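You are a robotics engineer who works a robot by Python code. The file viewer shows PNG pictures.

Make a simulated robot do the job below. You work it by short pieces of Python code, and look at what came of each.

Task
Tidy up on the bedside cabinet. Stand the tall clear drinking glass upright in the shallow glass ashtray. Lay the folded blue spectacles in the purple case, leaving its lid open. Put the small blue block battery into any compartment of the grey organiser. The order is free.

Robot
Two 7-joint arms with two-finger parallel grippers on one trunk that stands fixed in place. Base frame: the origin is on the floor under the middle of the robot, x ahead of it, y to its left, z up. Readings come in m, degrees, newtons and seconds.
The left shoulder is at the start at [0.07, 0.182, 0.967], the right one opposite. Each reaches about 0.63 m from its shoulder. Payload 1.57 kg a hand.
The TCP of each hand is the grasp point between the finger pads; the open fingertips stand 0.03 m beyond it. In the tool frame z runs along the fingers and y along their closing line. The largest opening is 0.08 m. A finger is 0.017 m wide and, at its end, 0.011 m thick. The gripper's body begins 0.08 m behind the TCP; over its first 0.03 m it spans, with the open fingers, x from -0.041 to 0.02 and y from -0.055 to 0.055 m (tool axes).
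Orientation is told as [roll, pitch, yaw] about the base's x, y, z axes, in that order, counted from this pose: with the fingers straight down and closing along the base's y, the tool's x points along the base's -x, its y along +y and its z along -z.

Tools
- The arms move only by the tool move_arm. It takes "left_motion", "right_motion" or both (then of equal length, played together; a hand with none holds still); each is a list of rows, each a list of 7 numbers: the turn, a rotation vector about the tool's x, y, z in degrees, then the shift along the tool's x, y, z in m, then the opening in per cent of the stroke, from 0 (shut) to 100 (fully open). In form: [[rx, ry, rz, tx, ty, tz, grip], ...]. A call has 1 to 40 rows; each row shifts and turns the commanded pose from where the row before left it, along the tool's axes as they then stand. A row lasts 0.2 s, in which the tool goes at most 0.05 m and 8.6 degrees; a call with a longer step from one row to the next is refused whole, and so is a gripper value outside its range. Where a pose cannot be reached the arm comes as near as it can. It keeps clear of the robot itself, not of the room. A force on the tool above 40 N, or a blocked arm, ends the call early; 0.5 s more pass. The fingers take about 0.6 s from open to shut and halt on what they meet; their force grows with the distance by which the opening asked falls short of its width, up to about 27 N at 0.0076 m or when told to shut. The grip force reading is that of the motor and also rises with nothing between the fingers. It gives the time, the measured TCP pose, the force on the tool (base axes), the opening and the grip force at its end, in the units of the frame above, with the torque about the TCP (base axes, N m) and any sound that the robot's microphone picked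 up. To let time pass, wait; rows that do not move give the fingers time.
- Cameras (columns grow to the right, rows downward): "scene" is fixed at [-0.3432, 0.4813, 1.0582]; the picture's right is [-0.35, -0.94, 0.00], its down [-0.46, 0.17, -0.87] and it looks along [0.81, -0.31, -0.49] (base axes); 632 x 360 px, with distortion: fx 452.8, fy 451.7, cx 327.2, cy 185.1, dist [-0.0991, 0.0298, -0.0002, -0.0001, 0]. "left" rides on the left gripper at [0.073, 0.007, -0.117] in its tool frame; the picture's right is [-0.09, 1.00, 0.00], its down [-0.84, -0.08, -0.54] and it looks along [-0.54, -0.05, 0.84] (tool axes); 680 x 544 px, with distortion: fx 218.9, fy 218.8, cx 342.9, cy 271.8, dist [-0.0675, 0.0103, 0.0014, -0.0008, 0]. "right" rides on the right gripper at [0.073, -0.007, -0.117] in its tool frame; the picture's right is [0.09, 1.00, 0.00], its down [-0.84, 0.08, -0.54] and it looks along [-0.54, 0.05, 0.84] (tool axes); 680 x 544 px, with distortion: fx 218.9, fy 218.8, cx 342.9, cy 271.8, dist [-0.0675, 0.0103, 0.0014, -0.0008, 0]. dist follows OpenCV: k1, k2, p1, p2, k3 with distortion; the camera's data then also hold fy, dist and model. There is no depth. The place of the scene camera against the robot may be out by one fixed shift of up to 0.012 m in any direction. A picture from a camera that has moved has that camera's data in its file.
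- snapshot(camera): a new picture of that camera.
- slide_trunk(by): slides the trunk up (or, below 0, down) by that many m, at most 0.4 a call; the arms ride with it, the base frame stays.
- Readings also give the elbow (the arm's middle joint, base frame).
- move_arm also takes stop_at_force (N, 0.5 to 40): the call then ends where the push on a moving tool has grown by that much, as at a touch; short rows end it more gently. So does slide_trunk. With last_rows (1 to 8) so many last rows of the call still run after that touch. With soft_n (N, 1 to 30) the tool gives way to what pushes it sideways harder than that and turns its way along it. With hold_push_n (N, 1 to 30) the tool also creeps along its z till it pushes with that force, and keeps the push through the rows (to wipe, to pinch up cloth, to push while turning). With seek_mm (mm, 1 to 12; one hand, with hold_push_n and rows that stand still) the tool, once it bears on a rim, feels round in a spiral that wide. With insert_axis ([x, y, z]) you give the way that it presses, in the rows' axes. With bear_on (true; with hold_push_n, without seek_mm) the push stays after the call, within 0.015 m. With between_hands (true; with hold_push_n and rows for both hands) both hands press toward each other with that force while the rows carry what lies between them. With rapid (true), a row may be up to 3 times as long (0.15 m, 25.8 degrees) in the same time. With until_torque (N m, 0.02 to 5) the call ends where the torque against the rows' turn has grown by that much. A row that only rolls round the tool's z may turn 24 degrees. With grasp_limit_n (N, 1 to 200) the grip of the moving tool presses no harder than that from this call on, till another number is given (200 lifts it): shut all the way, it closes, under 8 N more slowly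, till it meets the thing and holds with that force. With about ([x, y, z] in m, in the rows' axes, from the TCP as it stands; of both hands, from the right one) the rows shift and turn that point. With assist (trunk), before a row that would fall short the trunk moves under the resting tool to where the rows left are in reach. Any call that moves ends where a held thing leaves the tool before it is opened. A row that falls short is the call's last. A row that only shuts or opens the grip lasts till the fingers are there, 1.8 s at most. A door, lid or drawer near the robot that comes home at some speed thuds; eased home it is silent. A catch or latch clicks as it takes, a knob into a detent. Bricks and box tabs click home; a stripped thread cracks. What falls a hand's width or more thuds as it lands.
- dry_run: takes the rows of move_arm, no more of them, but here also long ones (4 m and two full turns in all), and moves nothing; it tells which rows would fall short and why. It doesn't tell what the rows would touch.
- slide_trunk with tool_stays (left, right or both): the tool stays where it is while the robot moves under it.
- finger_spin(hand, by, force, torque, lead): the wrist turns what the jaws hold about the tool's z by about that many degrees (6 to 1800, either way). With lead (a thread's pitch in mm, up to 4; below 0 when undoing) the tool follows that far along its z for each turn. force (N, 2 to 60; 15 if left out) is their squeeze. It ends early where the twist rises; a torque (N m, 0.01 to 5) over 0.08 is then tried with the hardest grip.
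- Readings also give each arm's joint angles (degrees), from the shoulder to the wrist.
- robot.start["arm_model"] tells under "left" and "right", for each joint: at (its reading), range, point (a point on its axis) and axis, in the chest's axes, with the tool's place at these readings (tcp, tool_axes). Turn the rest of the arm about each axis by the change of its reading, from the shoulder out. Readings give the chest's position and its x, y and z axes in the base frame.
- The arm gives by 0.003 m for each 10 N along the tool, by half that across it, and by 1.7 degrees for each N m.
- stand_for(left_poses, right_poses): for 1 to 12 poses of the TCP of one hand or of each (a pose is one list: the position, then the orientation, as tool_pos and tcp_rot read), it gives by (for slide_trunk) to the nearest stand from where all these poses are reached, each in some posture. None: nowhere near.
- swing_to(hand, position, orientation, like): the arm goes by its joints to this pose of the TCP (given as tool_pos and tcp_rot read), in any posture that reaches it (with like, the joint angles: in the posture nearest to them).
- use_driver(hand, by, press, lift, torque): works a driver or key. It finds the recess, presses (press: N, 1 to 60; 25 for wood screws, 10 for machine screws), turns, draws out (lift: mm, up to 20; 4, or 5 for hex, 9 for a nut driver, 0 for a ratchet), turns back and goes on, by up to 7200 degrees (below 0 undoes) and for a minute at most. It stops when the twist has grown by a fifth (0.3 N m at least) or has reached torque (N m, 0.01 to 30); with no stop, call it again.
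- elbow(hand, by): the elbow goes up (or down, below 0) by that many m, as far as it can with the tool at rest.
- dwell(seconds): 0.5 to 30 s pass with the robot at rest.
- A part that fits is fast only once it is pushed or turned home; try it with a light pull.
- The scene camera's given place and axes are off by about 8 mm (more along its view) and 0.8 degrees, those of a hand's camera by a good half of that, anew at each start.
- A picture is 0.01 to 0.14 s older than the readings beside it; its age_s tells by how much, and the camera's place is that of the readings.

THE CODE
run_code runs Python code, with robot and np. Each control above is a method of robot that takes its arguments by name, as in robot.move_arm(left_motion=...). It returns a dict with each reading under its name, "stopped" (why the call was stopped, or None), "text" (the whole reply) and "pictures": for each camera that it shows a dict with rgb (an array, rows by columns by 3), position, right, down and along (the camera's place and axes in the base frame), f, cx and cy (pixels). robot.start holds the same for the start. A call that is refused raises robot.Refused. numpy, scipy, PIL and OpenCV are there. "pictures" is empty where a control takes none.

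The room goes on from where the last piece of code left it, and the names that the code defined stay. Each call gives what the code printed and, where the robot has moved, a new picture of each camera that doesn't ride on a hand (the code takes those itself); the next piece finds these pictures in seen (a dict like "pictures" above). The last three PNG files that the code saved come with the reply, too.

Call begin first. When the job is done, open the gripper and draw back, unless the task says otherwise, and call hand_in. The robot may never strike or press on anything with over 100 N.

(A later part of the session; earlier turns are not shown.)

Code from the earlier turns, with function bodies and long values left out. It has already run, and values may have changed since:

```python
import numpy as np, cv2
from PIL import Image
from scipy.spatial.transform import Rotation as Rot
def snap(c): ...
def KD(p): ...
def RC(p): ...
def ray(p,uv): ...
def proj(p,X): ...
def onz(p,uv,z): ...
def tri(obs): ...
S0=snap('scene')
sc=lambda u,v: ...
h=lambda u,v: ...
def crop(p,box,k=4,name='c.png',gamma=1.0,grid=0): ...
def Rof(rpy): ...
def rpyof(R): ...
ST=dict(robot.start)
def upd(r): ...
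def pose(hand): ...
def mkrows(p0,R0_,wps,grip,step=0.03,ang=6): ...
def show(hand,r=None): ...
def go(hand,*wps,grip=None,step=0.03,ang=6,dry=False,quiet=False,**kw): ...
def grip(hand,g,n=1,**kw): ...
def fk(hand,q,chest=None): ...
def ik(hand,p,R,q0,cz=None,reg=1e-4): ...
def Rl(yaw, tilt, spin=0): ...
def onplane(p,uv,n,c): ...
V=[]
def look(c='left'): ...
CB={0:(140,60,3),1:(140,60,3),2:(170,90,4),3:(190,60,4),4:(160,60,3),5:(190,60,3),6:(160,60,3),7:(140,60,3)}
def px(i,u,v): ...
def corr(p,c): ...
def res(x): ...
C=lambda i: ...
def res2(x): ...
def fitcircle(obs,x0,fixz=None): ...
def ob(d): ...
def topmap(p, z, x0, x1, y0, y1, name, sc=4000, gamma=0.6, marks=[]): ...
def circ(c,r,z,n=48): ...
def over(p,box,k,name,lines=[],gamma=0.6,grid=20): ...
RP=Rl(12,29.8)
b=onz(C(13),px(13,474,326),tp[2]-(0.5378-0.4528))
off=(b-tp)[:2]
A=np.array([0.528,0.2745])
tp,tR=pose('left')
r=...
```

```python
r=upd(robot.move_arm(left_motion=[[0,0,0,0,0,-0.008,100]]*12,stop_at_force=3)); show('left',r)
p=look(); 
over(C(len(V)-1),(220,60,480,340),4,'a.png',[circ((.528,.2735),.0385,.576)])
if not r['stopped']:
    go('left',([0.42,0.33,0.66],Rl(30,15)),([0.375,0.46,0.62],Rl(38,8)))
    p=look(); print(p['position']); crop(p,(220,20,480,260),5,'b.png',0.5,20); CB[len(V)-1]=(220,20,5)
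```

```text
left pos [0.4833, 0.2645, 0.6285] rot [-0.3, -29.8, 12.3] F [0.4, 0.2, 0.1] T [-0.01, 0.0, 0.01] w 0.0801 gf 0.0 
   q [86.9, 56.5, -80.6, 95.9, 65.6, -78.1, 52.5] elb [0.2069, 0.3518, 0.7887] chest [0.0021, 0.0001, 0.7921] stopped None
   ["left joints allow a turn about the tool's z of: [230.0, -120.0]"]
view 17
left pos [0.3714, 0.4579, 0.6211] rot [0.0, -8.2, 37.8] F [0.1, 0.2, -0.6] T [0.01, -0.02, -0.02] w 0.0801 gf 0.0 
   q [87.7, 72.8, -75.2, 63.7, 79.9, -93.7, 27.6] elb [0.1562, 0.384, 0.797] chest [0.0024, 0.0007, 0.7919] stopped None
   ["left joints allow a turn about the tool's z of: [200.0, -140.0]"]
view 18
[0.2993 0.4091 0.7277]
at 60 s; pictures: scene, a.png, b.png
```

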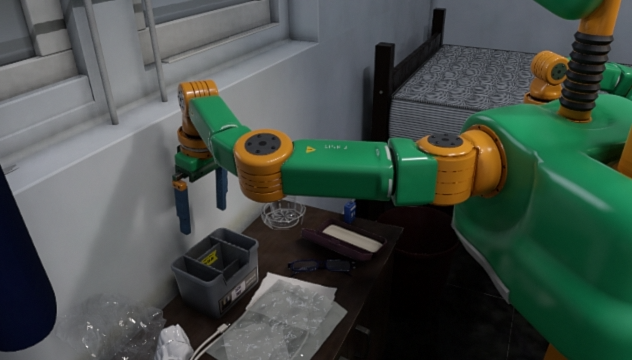

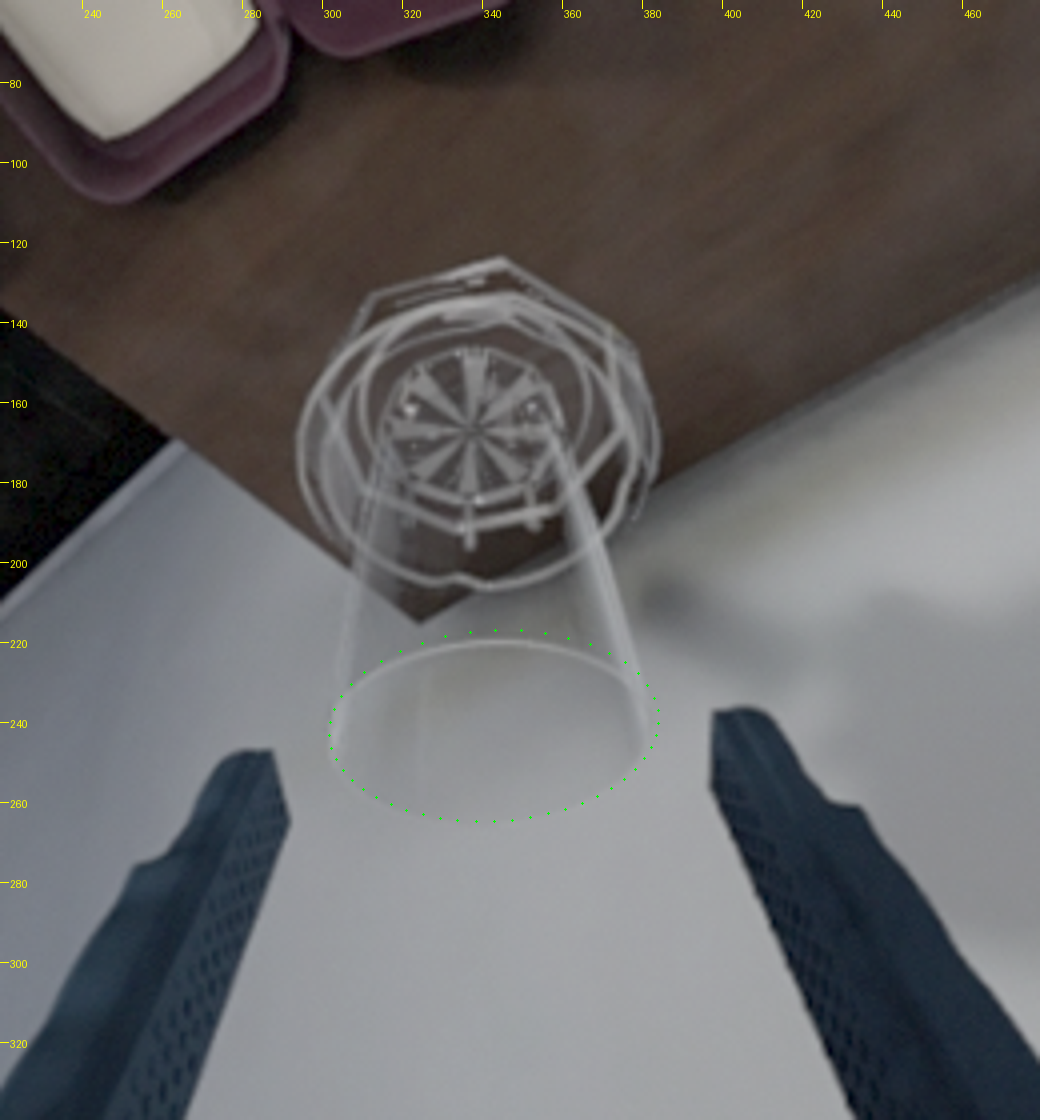

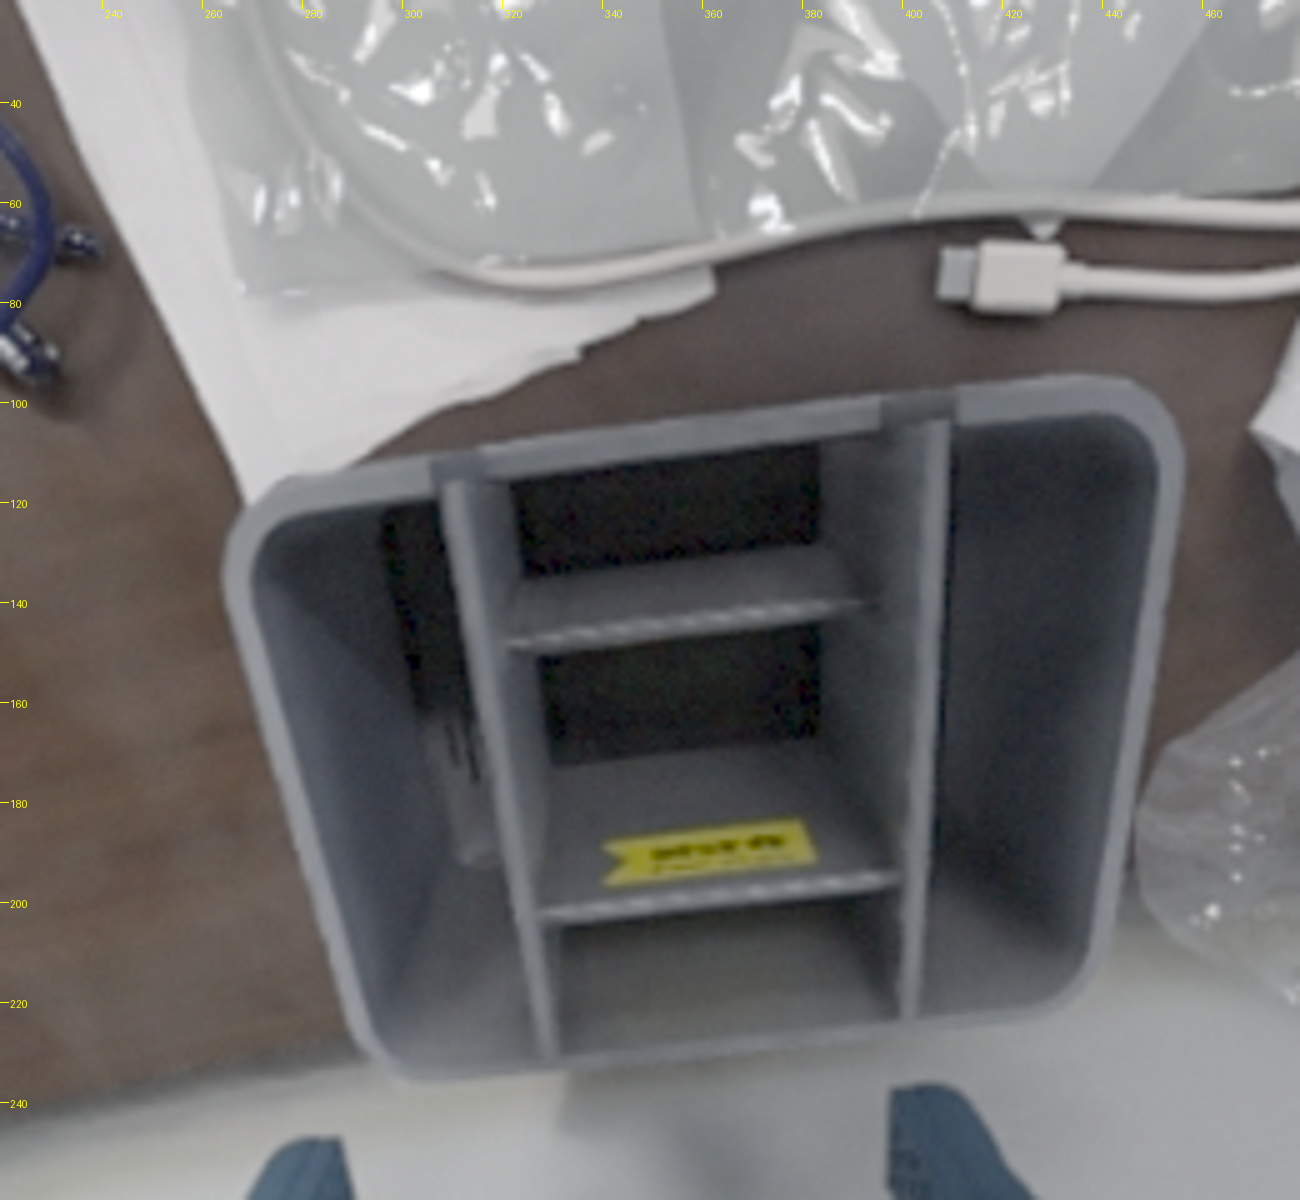

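```python
def T(d): return tri([(C(i),px(i,*uv)) for i,uv in d.items()])
def Rz(a): return Rot.from_euler('z',a,degrees=True).as_matrix()
O={}
O['lowL']=T({18:(510,645),7:(550,428)})
O['lowR']=T({18:(862,603),7:(712,428),6:(932,357),4:(1250,635),0:(985,510)})
O['highL']=T({18:(542,915),7:(553,545),6:(770,481),5:(1033,301)})
O['highR']=T({18:(900,878),7:(710,546),6:(925,484),4:(1238,742),0:(1050,581)})
O['flL']=T({18:(552,765),7:(563,458)})
O['flR']=T({18:(818,738),7:(690,458),6:(830,392)})
O['LF']=T({18:(455,480),6:(808,297),5:(1084,68),4:(1180,637)})
O['RF']=T({18:(937,425),6:(1012,308),7:(737,380)})
O['RB']=T({18:(909,1015),6:(914,540),7:(710,598),0:(1080,608),4:(1221,780)})
O['LB']=T({18:(547,1055),7:(547,600),5:(1008,380),4:(1082,793)})
d=O['RB'][0]-O['RF'][0]; print(np.degrees(np.arctan2(d[1],d[0]))); d=O['LB'][0]-O['LF'][0]; print(np.degrees(np.arctan2(d[1],d[0])))
d=O['highR'][0]-O['highL'][0]; print(np.degrees(np.arctan2(d[1],d[0]))-90)
for k,(X,e) in O.items(): print(k,X,Rz(-38.5)@X,e)
for uv,z in [((510,645),.515),((862,603),.515),((552,765),.455),((818,738),.455),((522,578),.455),((820,545),.455)]:
    print(uv,Rz(-38.5)@onz(C(18),px(18,*uv),z))
# finger outline
p=C(18);tp,tR=V[18]['tcp']
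crop(p,(380,220,530,380),7,'a.png',0.6,10)
L=[]
for th in (0,.011,.015,.02):
    L.append(np.array([tp+tR@np.array([.0085,.04+th,z]) for z in np.arange(.03,-.081,-.01)]))
over(p,(380,220,530,380),7,'a.png',L,0.5,10)
```

```text
39.04042018054865
38.8425425712195
37.17606413703518
lowL [0.3384 0.4168 0.5133] [0.5243 0.1155 0.5133] [[-0.2, 0.0], [0.2, -0.0]]
lowR [0.2977 0.4635 0.5183] [0.5215 0.1775 0.5183] [[1.0, -1.9], [-2.0, 0.2], [1.0, 0.4], [-1.4, 1.0], [0.5, -1.1]]
highL [0.3666 0.4411 0.5428] [0.5615 0.117  0.5428] [[0.1, -1.1], [-0.1, 0.0], [0.3, 0.0], [-0.5, 1.1]]
highR [0.3287 0.4911 0.5405] [0.563  0.1798 0.5405] [[-0.4, -0.4], [-0.7, 0.5], [0.1, 0.6], [0.2, -0.0], [0.1, -0.8]]
flL [0.3689 0.442  0.4487] [0.5639 0.1163 0.4487] [[0.3, -0.1], [-0.2, 0.0]]
flR [0.3328 0.5019 0.4228] [0.5729 0.1856 0.4228] [[0.3, 0.9], [-0.4, -0.2], [0.3, -0.5]]
LF [0.3179 0.3982 0.5426] [0.4966 0.1137 0.5426] [[-0.3, -0.0], [0.0, 0.5], [-0.2, 0.3], [0.4, -0.5]]
RF [0.2748 0.4516 0.5415] [0.4962 0.1824 0.5415] [[0.6, -1.0], [-0.4, -0.1], [-0.1, 0.6]]
RB [0.3455 0.509  0.543 ] [0.5872 0.1833 0.543 ] [[0.6, -2.2], [-0.3, 0.4], [0.2, 0.8], [-0.4, -0.1], [-0.3, 0.5]]
LB [0.3889 0.4554 0.5442] [0.5878 0.1143 0.5442] [[0.2, -1.8], [0.3, 0.4], [-0.7, 0.1], [-0.1, 1.0]]
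(510, 645) [0.524  0.1158 0.515 ]
(862, 603) [0.5235 0.1773 0.515 ]
(552, 765) [0.5621 0.1163 0.455 ]
(818, 738) [0.5625 0.1798 0.455 ]
(522, 578) [0.5219 0.1154 0.455 ]
(820, 545) [0.5221 0.1801 0.455 ]
at 60 s; pictures: a.png
```

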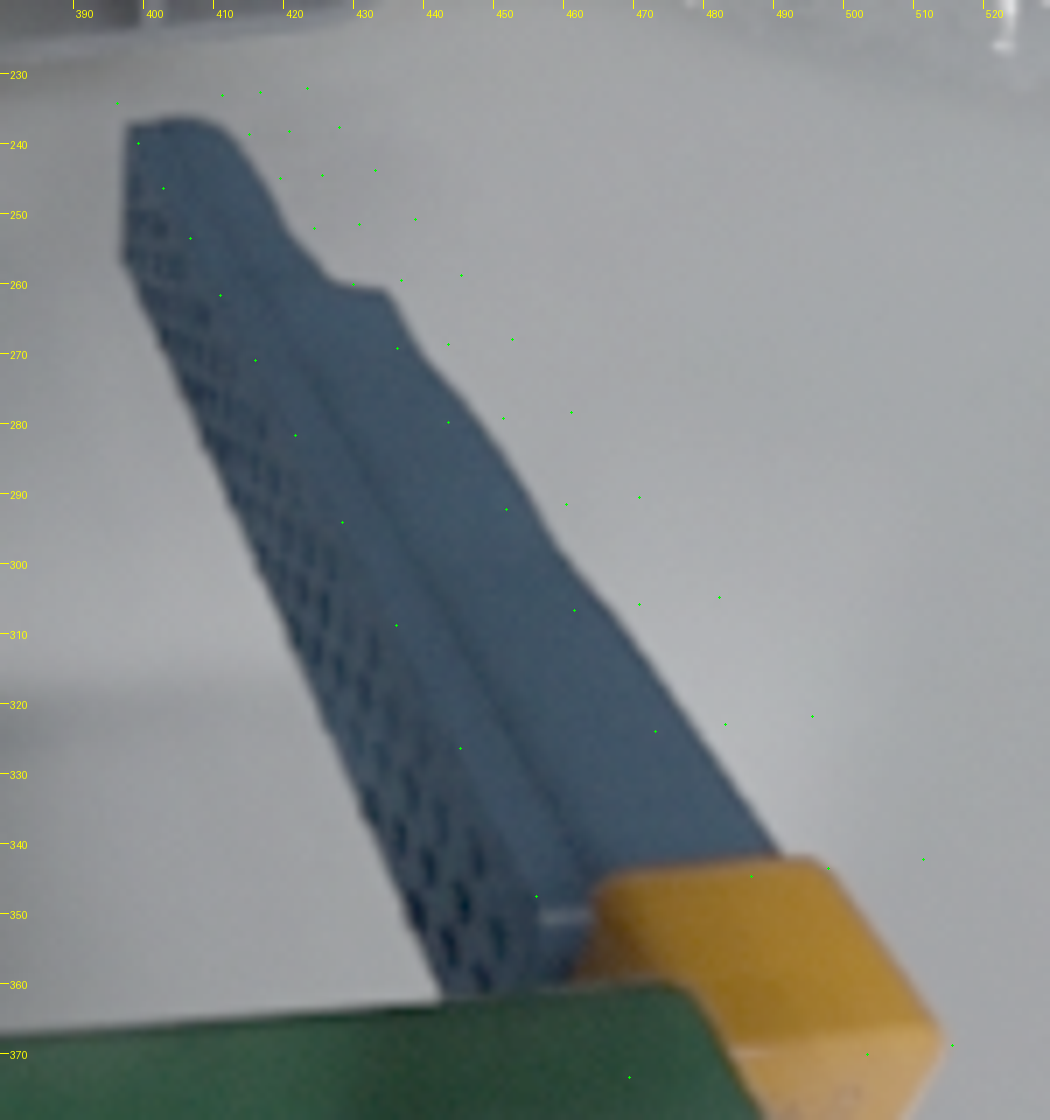

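```python
for cz in (0.79,0.76,0.74):
  for P,R in [([0.470,0.131,0.506],Rl(-53,0)),([0.470,0.131,0.56],Rl(-53,0)),([0.333,0.454,0.51],Rl(38.5,0)),([0.333,0.454,0.61],Rl(38.5,0))]:
    q,e,pts=ik('left',np.array(P),R,np.array([75,40,-75,70,80,-90,10.]),cz); print(cz,q.round(),round(e,4),pts[3])
go('left',([0.36,0.36,0.64],Rl(20,5)),([0.41,0.19,0.61],Rl(-30,3)))
r=upd(robot.slide_trunk(by=-0.035))
go('left',([0.468,0.132,0.56],Rl(-53,0)),grip=55,dry=True)
```

```text
0.79 [ 77.  12. -84.  41.  79. -83. -25.] 0.0 [0.284  0.2066 0.7448]
0.79 [ 83.  15. -80.  47.  80. -92. -22.] 0.0 [0.2862 0.2168 0.7686]
0.79 [ 60.  74. -69.  61.  86. -80.  25.] 0.0 [0.146  0.3846 0.757 ]
0.79 [  82.   76.  -70.   64.   83. -100.   26.] 0.0 [0.144  0.3879 0.7873]
0.76 [ 81.  14. -83.  45.  80. -87. -22.] 0.0 [0.2855 0.2142 0.7289]
0.76 [ 87.  15. -79.  47.  81. -96. -22.] 0.0 [0.2871 0.2171 0.7533]
0.76 [ 63.  75. -65.  64.  84. -86.  26.] 0.0 [0.142  0.3871 0.7348]
0.76 [  89.   74.  -70.   62.   81. -106.   25.] 0.0 [0.1496 0.3858 0.7664]
0.74 [ 83.  15. -80.  47.  80. -91. -22.] 0.0 [0.2861 0.2165 0.7168]
0.74 [ 89.  15. -77.  47.  81. -99. -22.] 0.0 [0.2875 0.2152 0.7426]
0.74 [ 72.  76. -72.  65.  86. -89.  26.] 0.0 [0.1411 0.3884 0.7249]
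0.74 [  94.   73.  -70.   60.   79. -111.   23.] 0.0 [0.155  0.3833 0.7532]
left pos [0.414, 0.1888, 0.6099] rot [-0.1, -2.8, -29.9] F [0.6, -0.3, 0.3] T [0.01, 0.02, -0.05] w 0.0801 gf 0.1 
   q [87.6, 43.7, -80.3, 87.8, 87.3, -95.0, 13.8] elb [0.2432, 0.317, 0.7925] chest [0.0021, 0.0001, 0.7959] stopped None
   ["left joints allow a turn about the tool's z of: [180.0, -160.0]"]
every row is in reach
at 64 s; pictures: scene
```

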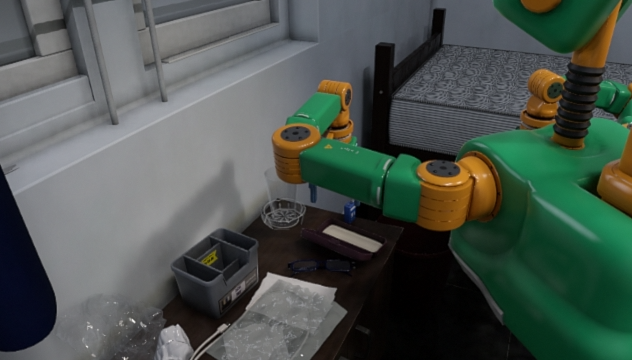

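```python
go('left',([0.470,0.131,0.555],Rl(-53,0)),grip=55,step=0.015,ang=5,grasp_limit_n=200)
p=look(); i=len(V)-1; CB[i]=(280,170,8)
def box3(c,yaw,a,b,z0,z1):
    L=[]
    for z in (z0,z1):
        cs=[np.array([*c,z])+Rz(yaw)@np.array([sx*a/2,sy*b/2,0]) for sx,sy in((1,1),(1,-1),(-1,-1),(-1,1),(1,1))]
        L.append(np.concatenate([np.linspace(cs[k],cs[k+1],6) for k in range(4)]))
    return L
over(C(i),(280,170,410,290),8,'a.png',box3((.4703,.131),-53,.0265,.0175,.451,.496),0.6,10)
```

```text
left pos [0.4697, 0.1313, 0.5532] rot [0.2, 0.1, -52.9] F [0.0, 0.6, -0.1] T [-0.01, 0.01, 0.02] w 0.0439 gf 0.0 
   q [89.5, 16.0, -85.4, 48.9, 86.4, -93.0, -20.2] elb [0.2859, 0.2219, 0.7545] chest [0.0032, -0.0001, 0.7552] stopped None
   ["left joints allow a turn about the tool's z of: [150.0, -190.0]"]
view 19
at 66 s; pictures: scene, a.png
```

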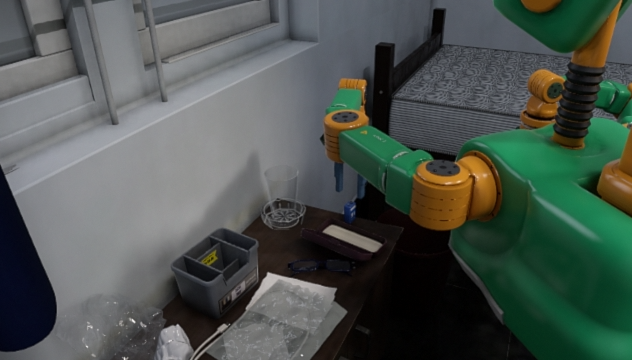

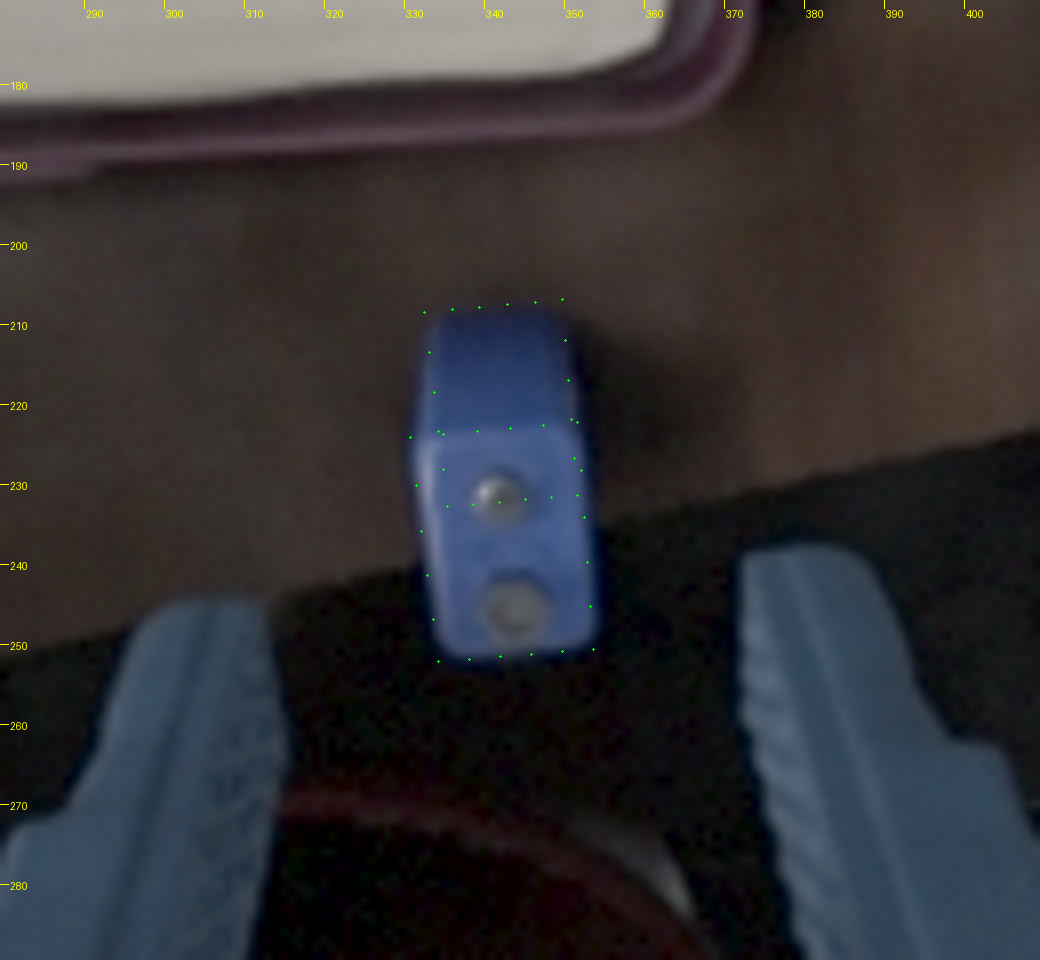

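```python
go('left',([0.4705,0.1312,0.506],Rl(-53,0)),grip=42,step=0.008,stop_at_force=4)
p=look(); crop(p,(280,190,410,310),6,'a.png',0.6,10)
if not ST['stopped']:
    grip('left',0,grasp_limit_n=14)
    r=upd(robot.dwell(seconds=0.6)); show('left',r)
    bp,bR=pose('left')
    p=look(); crop(p,(280,190,410,310),6,'b.png',0.6,10)
```

```text
left pos [0.4706, 0.1317, 0.5288] rot [0.3, 0.2, -52.9] F [-0.9, 0.6, 1.9] T [0.02, -0.03, -0.03] w 0.0342 gf 0.0 
   q [86.1, 15.6, -85.8, 47.9, 84.7, -89.9, -20.6] elb [0.2854, 0.2178, 0.744] chest [0.0028, -0.0001, 0.7552] stopped stopped in row 5 (left hand): the force on the tool changed by as much as was asked; the commanded pose now lies on the row's line, as far along as the tool got
   ["left joints allow a turn about the tool's z of: [150.0, -190.0]", "stopped in row 5 (left hand): the force on the tool changed by as much as was asked; the commanded pose now lies on the row's line, as far along as the tool got"]
view 20
at 68 s; pictures: scene, a.png
```

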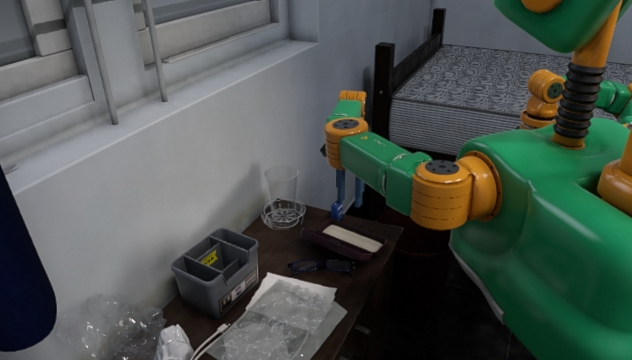

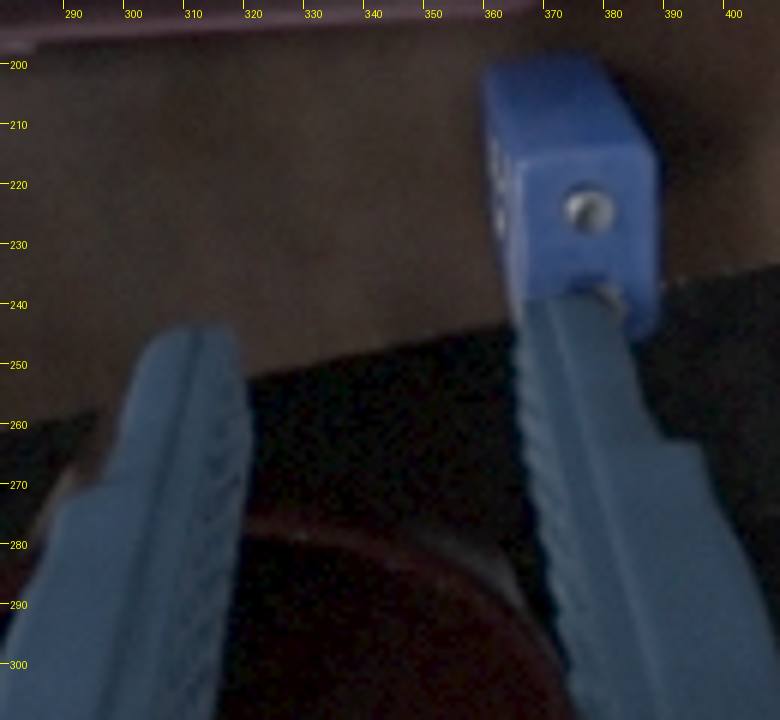

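```python
tp,tR=pose('left')
go('left',(tp+[0,0,0.03],None),step=0.008)
r=upd(robot.dwell(seconds=1.5))
p=look(); i=len(V)-1; CB[i]=(280,150,7)
over(C(i),(280,150,430,290),7,'a.png',box3((.4703,.131),-53,.0265,.0175,.451,.496),0.6,10)
S1=snap('scene')
a=crop(S0,(160,160,420,330),4,'t.png',0.55,20); b=crop(S1,(160,160,420,330),4,'t.png',0.55,20)
im=Image.new('RGB',(a.width,a.height*2)); im.paste(a,(0,0)); im.paste(b,(0,a.height)); im.save('b.png')
import os; os.remove('t.png')
```

```text
left pos [0.4701, 0.1314, 0.556] rot [-0.2, 0.0, -52.9] F [-1.1, 0.9, -0.4] T [0.01, 0.03, 0.02] w 0.0342 gf 0.1 
   q [89.4, 15.7, -84.0, 47.9, 85.8, -94.0, -20.8] elb [0.2872, 0.2196, 0.7535] chest [0.0032, -0.0001, 0.7552] stopped None
   ["left joints allow a turn about the tool's z of: [150.0, -190.0]"]
view 21
at 71 s; pictures: scene, a.png, b.png
```

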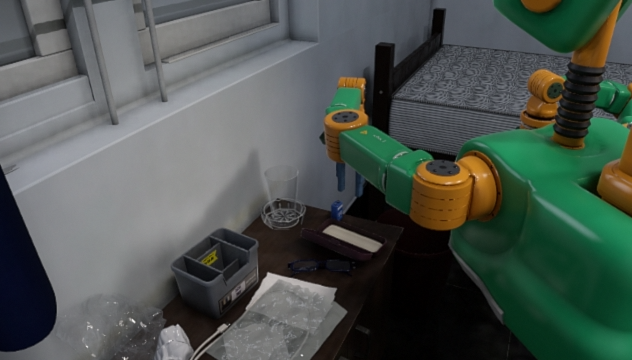

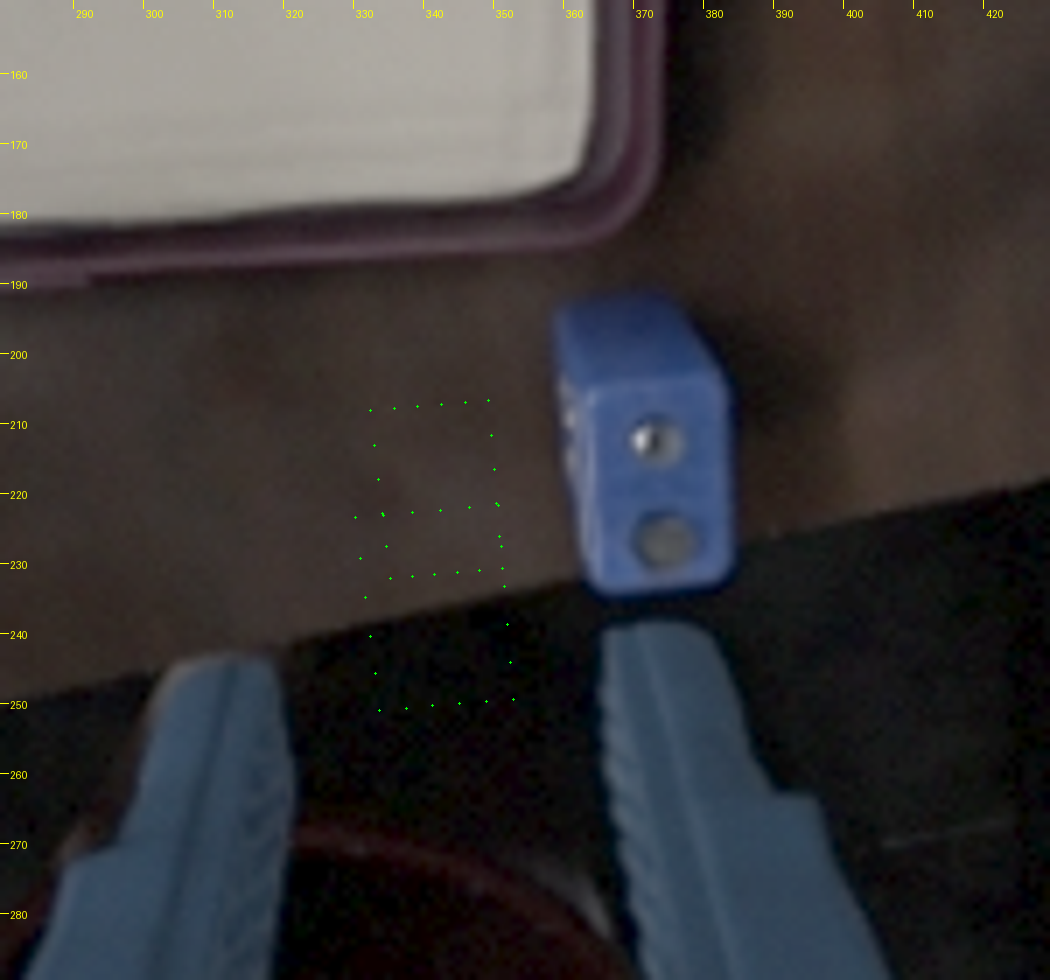

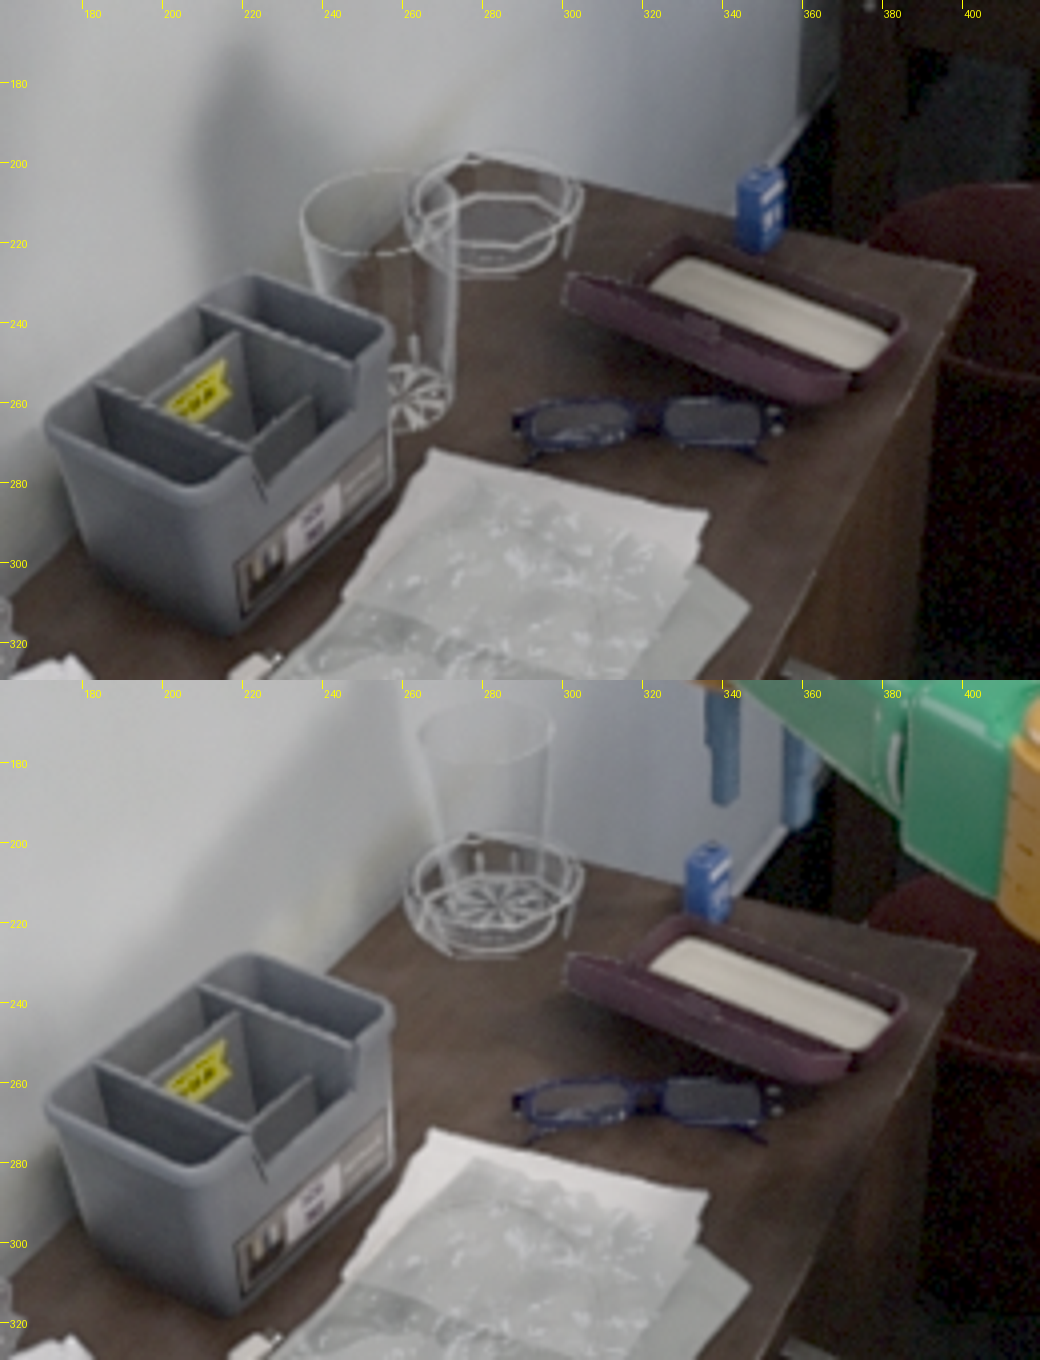

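```python
a=onz(C(21),px(21,657,441),.4978); b=onz(C(21),px(21,664,541),.4978); print(a,b)
cs=[onz(C(21),px(21,*uv),.4955) for uv in [(583,382),(731,370),(738,586),(594,599)]]; print(cs)
B=np.mean(cs,0); d=(cs[2]+cs[3]-cs[0]-cs[1]); by=np.degrees(np.arctan2(d[1],d[0])); print(B,by,np.degrees(np.arctan2((b-a)[1],(b-a)[0])))
go('left',([B[0],B[1],0.545],Rl(-53,0)),grip=55,step=0.01)
p=look(); i=len(V)-1; CB[i]=(280,170,8)
over(C(i),(280,170,410,290),8,'a.png',box3(B[:2],-53,.0265,.0175,.451,.496),0.6,10)
```

```text
[0.4806 0.1639 0.4978] [0.4886 0.1542 0.4978]
[array([0.4698, 0.1646, 0.4955]), array([0.4836, 0.1749, 0.4955]), array([0.5008, 0.1537, 0.4955]), array([0.4864, 0.1427, 0.4955])]
[0.4852 0.159  0.4955] -51.84162519913101 -50.30662295900019
left pos [0.4853, 0.159, 0.5461] rot [0.0, -0.1, -53.4] F [-0.2, 0.0, 0.4] T [0.0, -0.02, 0.0] w 0.0443 gf 0.0 
   q [88.6, 13.6, -84.0, 35.0, 84.5, -91.9, -32.1] elb [0.2902, 0.2131, 0.7519] chest [0.0033, 0.0, 0.7552] stopped None
   ["left joints allow a turn about the tool's z of: [140.0, -200.0]"]
view 22
at 72 s; pictures: scene, a.png
```

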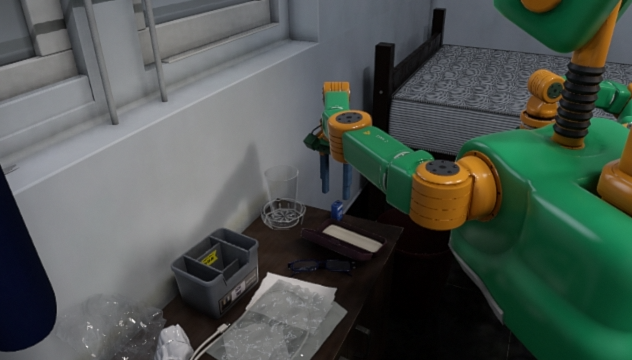

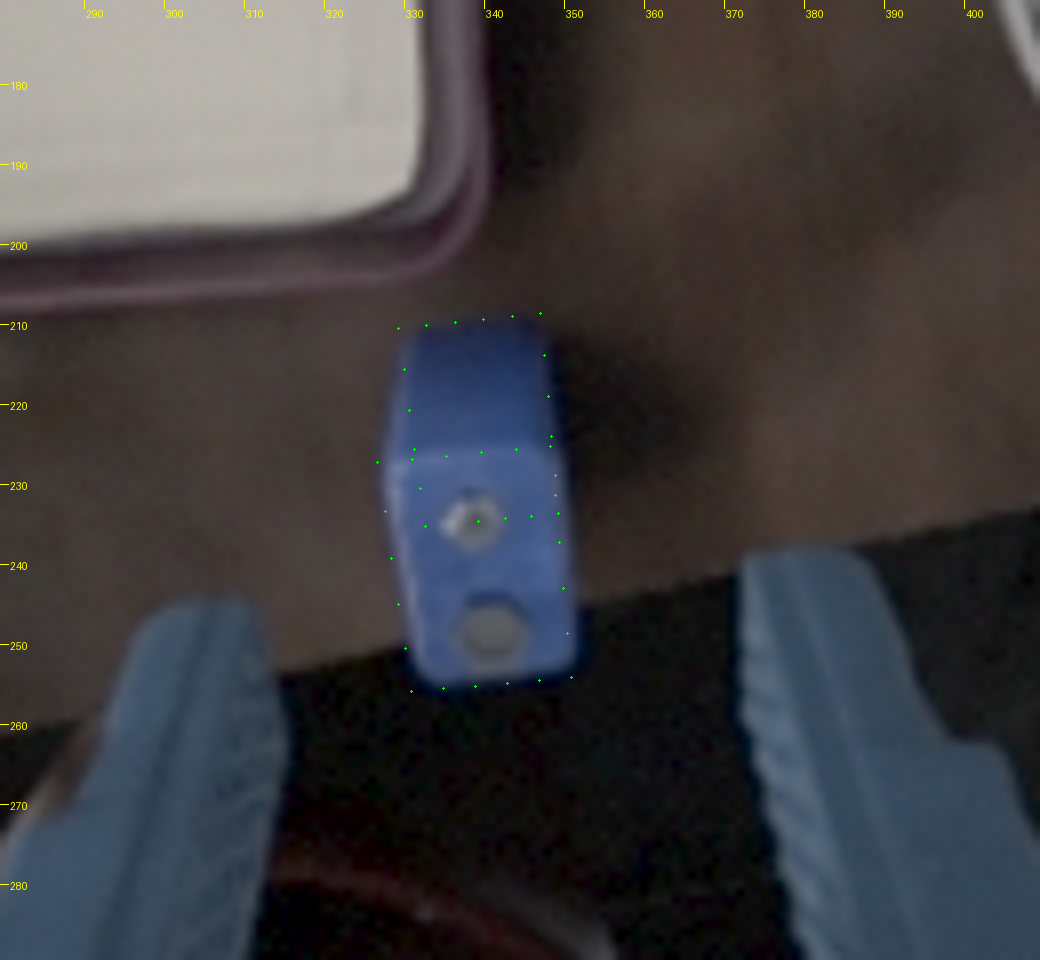

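```python
tp,tR=pose('left')
tgt=tp+tR@np.array([0,-0.002,0]); 
go('left',([tgt[0],tgt[1],0.506],Rl(-52,0)),step=0.008,stop_at_force=3)
p=look(); crop(p,(280,190,410,310),6,'a.png',0.6,10)
```

```text
left pos [0.4862, 0.1569, 0.5067] rot [0.0, 0.2, -51.9] F [0.3, -0.3, -0.3] T [-0.01, 0.0, 0.02] w 0.0443 gf 0.0 
   q [83.3, 11.1, -84.2, 30.5, 82.6, -86.6, -32.6] elb [0.2866, 0.2013, 0.7351] chest [0.0032, 0.0, 0.7552] stopped None
   ["left joints allow a turn about the tool's z of: [140.0, -200.0]"]
view 23
at 74 s; pictures: scene, a.png
```

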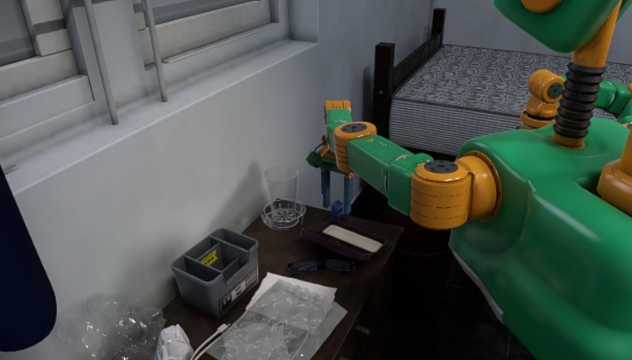

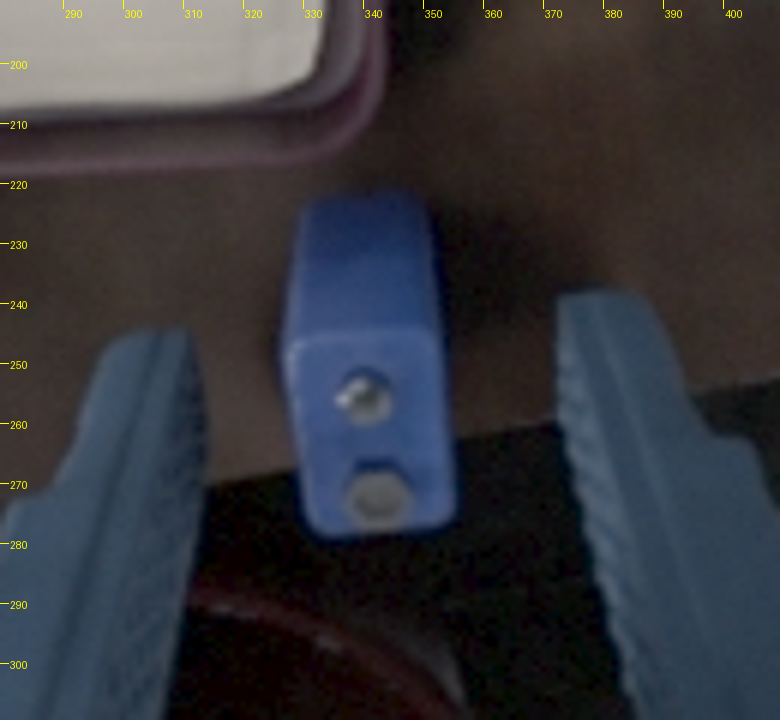

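```python
CB[23]=(280,190,6)
tp,tR=pose('left')
cs=[onz(C(23),px(23,*uv),.4955) for uv in [(286,337),(440,324),(460,527),(306,541)]]; o=tR.T@(np.mean(cs,0)-tp); print(o)
upd(robot.move_arm(left_motion=[[0,0,0,float(o[0]),-0.0012,0,55]]))
grip('left',0,grasp_limit_n=14)
r=upd(robot.dwell(seconds=0.6)); show('left',r)
bp,bR=pose('left')
go('left',(bp+[-0.005,0,0.04],None),step=0.01)
p=look(); CB[len(V)-1]=(280,190,6); crop(p,(280,190,410,310),6,'a.png',0.6,10)
crop(snap('scene'),(280,140,400,260),6,'b.png',0.6,20)
```

```text
[ 0.0024 -0.0009  0.0112]
left pos [0.4817, 0.1589, 0.5065] rot [0.0, 0.2, -51.9] F [0.2, 0.5, 1.1] T [-0.01, 0.04, 0.01] w 0.0168 gf 13.2 
   q [83.0, 14.3, -84.0, 36.9, 82.4, -87.1, -29.5] elb [0.2857, 0.2146, 0.7311] chest [0.003, 0.0, 0.7552] stopped None
   ["left joints allow a turn about the tool's z of: [140.0, -200.0]"]
left pos [0.4817, 0.1588, 0.5065] rot [0.1, 0.2, -51.9] F [-0.9, 0.0, 1.2] T [-0.03, 0.0, -0.04] w 0.0168 gf 13.2 
   q [83.0, 14.3, -84.0, 36.9, 82.4, -87.1, -29.5] elb [0.2857, 0.2146, 0.7311] chest [0.003, 0.0, 0.7552] stopped None
left pos [0.4757, 0.1575, 0.5475] rot [0.1, 0.2, -51.9] F [0.1, 0.2, -0.4] T [-0.02, -0.02, -0.01] w 0.0168 gf 13.3 
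   q [87.5, 18.2, -82.1, 45.5, 83.1, -93.4, -24.9] elb [0.2861, 0.2261, 0.7504] chest [0.0032, 0.0001, 0.7552] stopped None
   ["left joints allow a turn about the tool's z of: [140.0, -200.0]"]
view 24
at 79 s; pictures: scene, a.png, b.png
```

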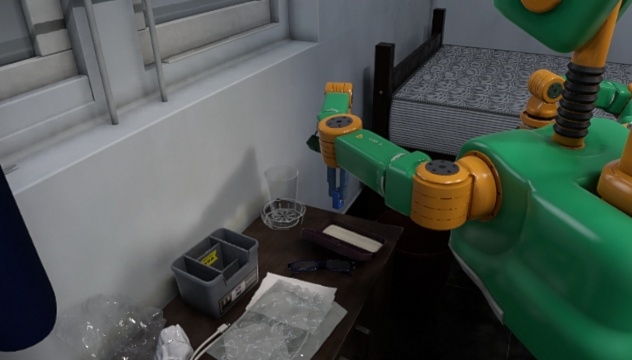

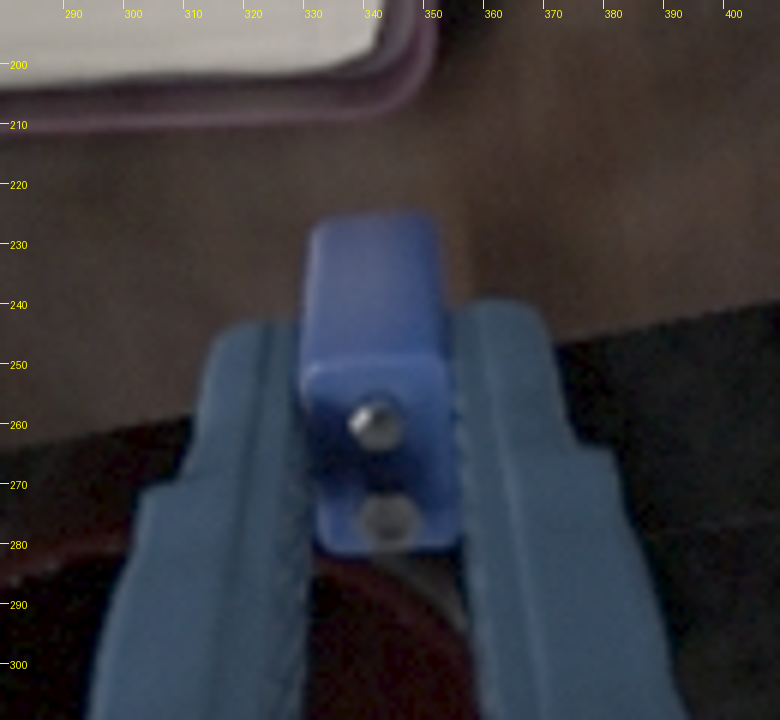

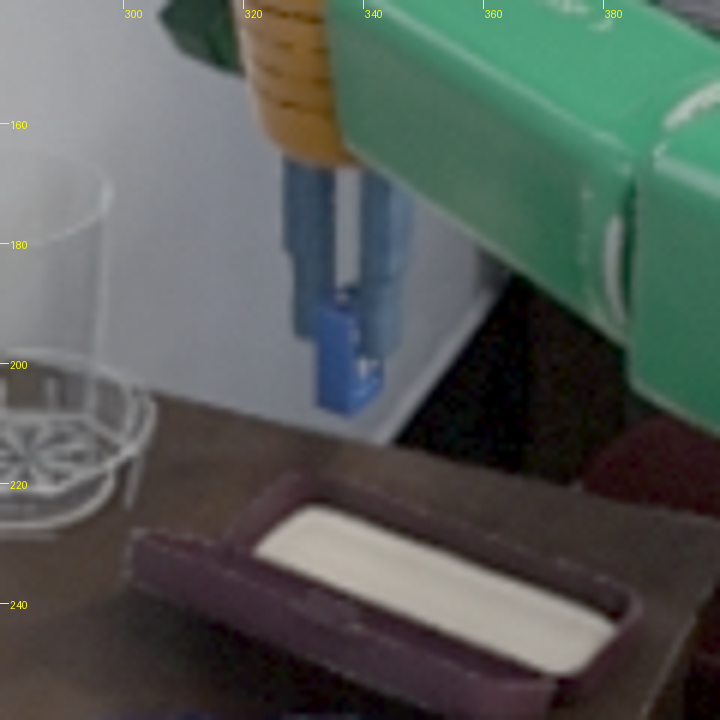

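```python
go('left',([0.45,0.16,0.585],Rl(-50,0)),step=0.015,quiet=True)
r=upd(robot.slide_trunk(by=0.035))
OC=Rz(38.5)@np.array([0.543,0.148,0]); print(OC)
go('left',([0.38,0.28,0.625],Rl(-5,0)),([OC[0],OC[1],0.62],Rl(38.5,0)),step=0.018,ang=5)
def rect_n(n0,n1,u0,u1,z):
    cs=[Rz(38.5)@np.array([n,u,z]) for n,u in((n0,u0),(n1,u0),(n1,u1),(n0,u1),(n0,u0))]
    return np.concatenate([np.linspace(cs[k],cs[k+1],8) for k in range(4)])
p=look(); i=len(V)-1; CB[i]=(260,140,6)
over(C(i),(260,140,430,310),6,'a.png',[rect_n(.524,.562,.1163,.1798,.515),rect_n(.4965,.562,.1163,.1798,.542)],0.6,10)
```

```text
[0.3328 0.4539 0.    ]
left pos [0.3324, 0.4545, 0.6173] rot [0.0, 0.1, 38.4] F [-0.3, 0.2, 0.9] T [0.01, -0.02, -0.01] w 0.0168 gf 12.7 
   q [83.4, 76.4, -71.3, 65.0, 83.4, -100.4, 26.2] elb [0.1426, 0.3884, 0.7946] chest [0.0013, -0.0, 0.7959] stopped None
   ["left joints allow a turn about the tool's z of: [190.0, -140.0]"]
view 25
at 86 s; pictures: scene, a.png
```

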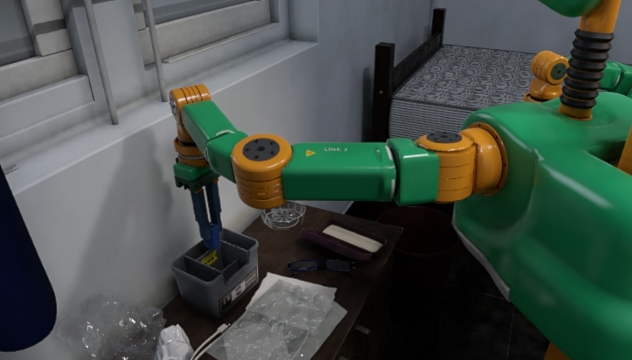

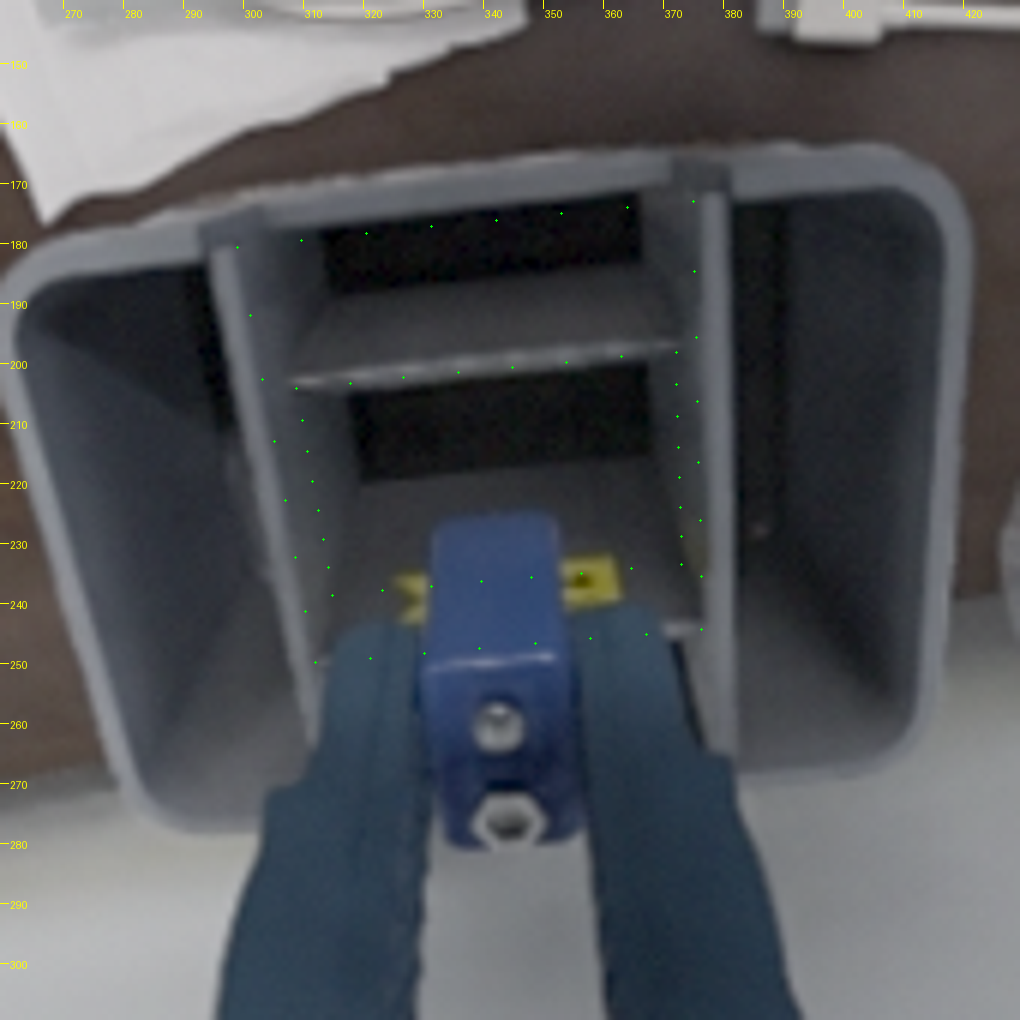

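```python
tp,tR=pose('left')
cs=[onz(C(25),px(25,*uv),tp[2]-0.011) for uv in [(421,661),(568,650),(586,838),(442,852)]]; o=np.mean(cs,0)-tp; print(Rz(-38.5)@o)
tg=OC-o
go('left',([tg[0],tg[1],0.572],Rl(38.5,0)),step=0.006,stop_at_force=2.5)
p=look(); i=len(V)-1; CB[i]=(260,160,6)
over(C(i),(260,160,430,310),6,'a.png',[rect_n(.524,.562,.1163,.1798,.515),rect_n(.4965,.562,.1163,.1798,.542)],0.6,10)
print(Rz(-38.5)@pose('left')[0])
```

```text
[ 0.001   0.0001 -0.011 ]
left pos [0.3322, 0.4537, 0.5729] rot [-0.4, -0.1, 38.5] F [0.6, -0.1, -0.3] T [-0.01, 0.0, 0.01] w 0.0168 gf 12.7 
   q [74.7, 77.8, -73.4, 66.6, 86.8, -89.9, 26.7] elb [0.1363, 0.3927, 0.7826] chest [0.0014, -0.0, 0.7959] stopped None
   ["left joints allow a turn about the tool's z of: [200.0, -140.0]"]
view 26
[0.5424 0.1483 0.5729]
at 89 s; pictures: scene, a.png
```

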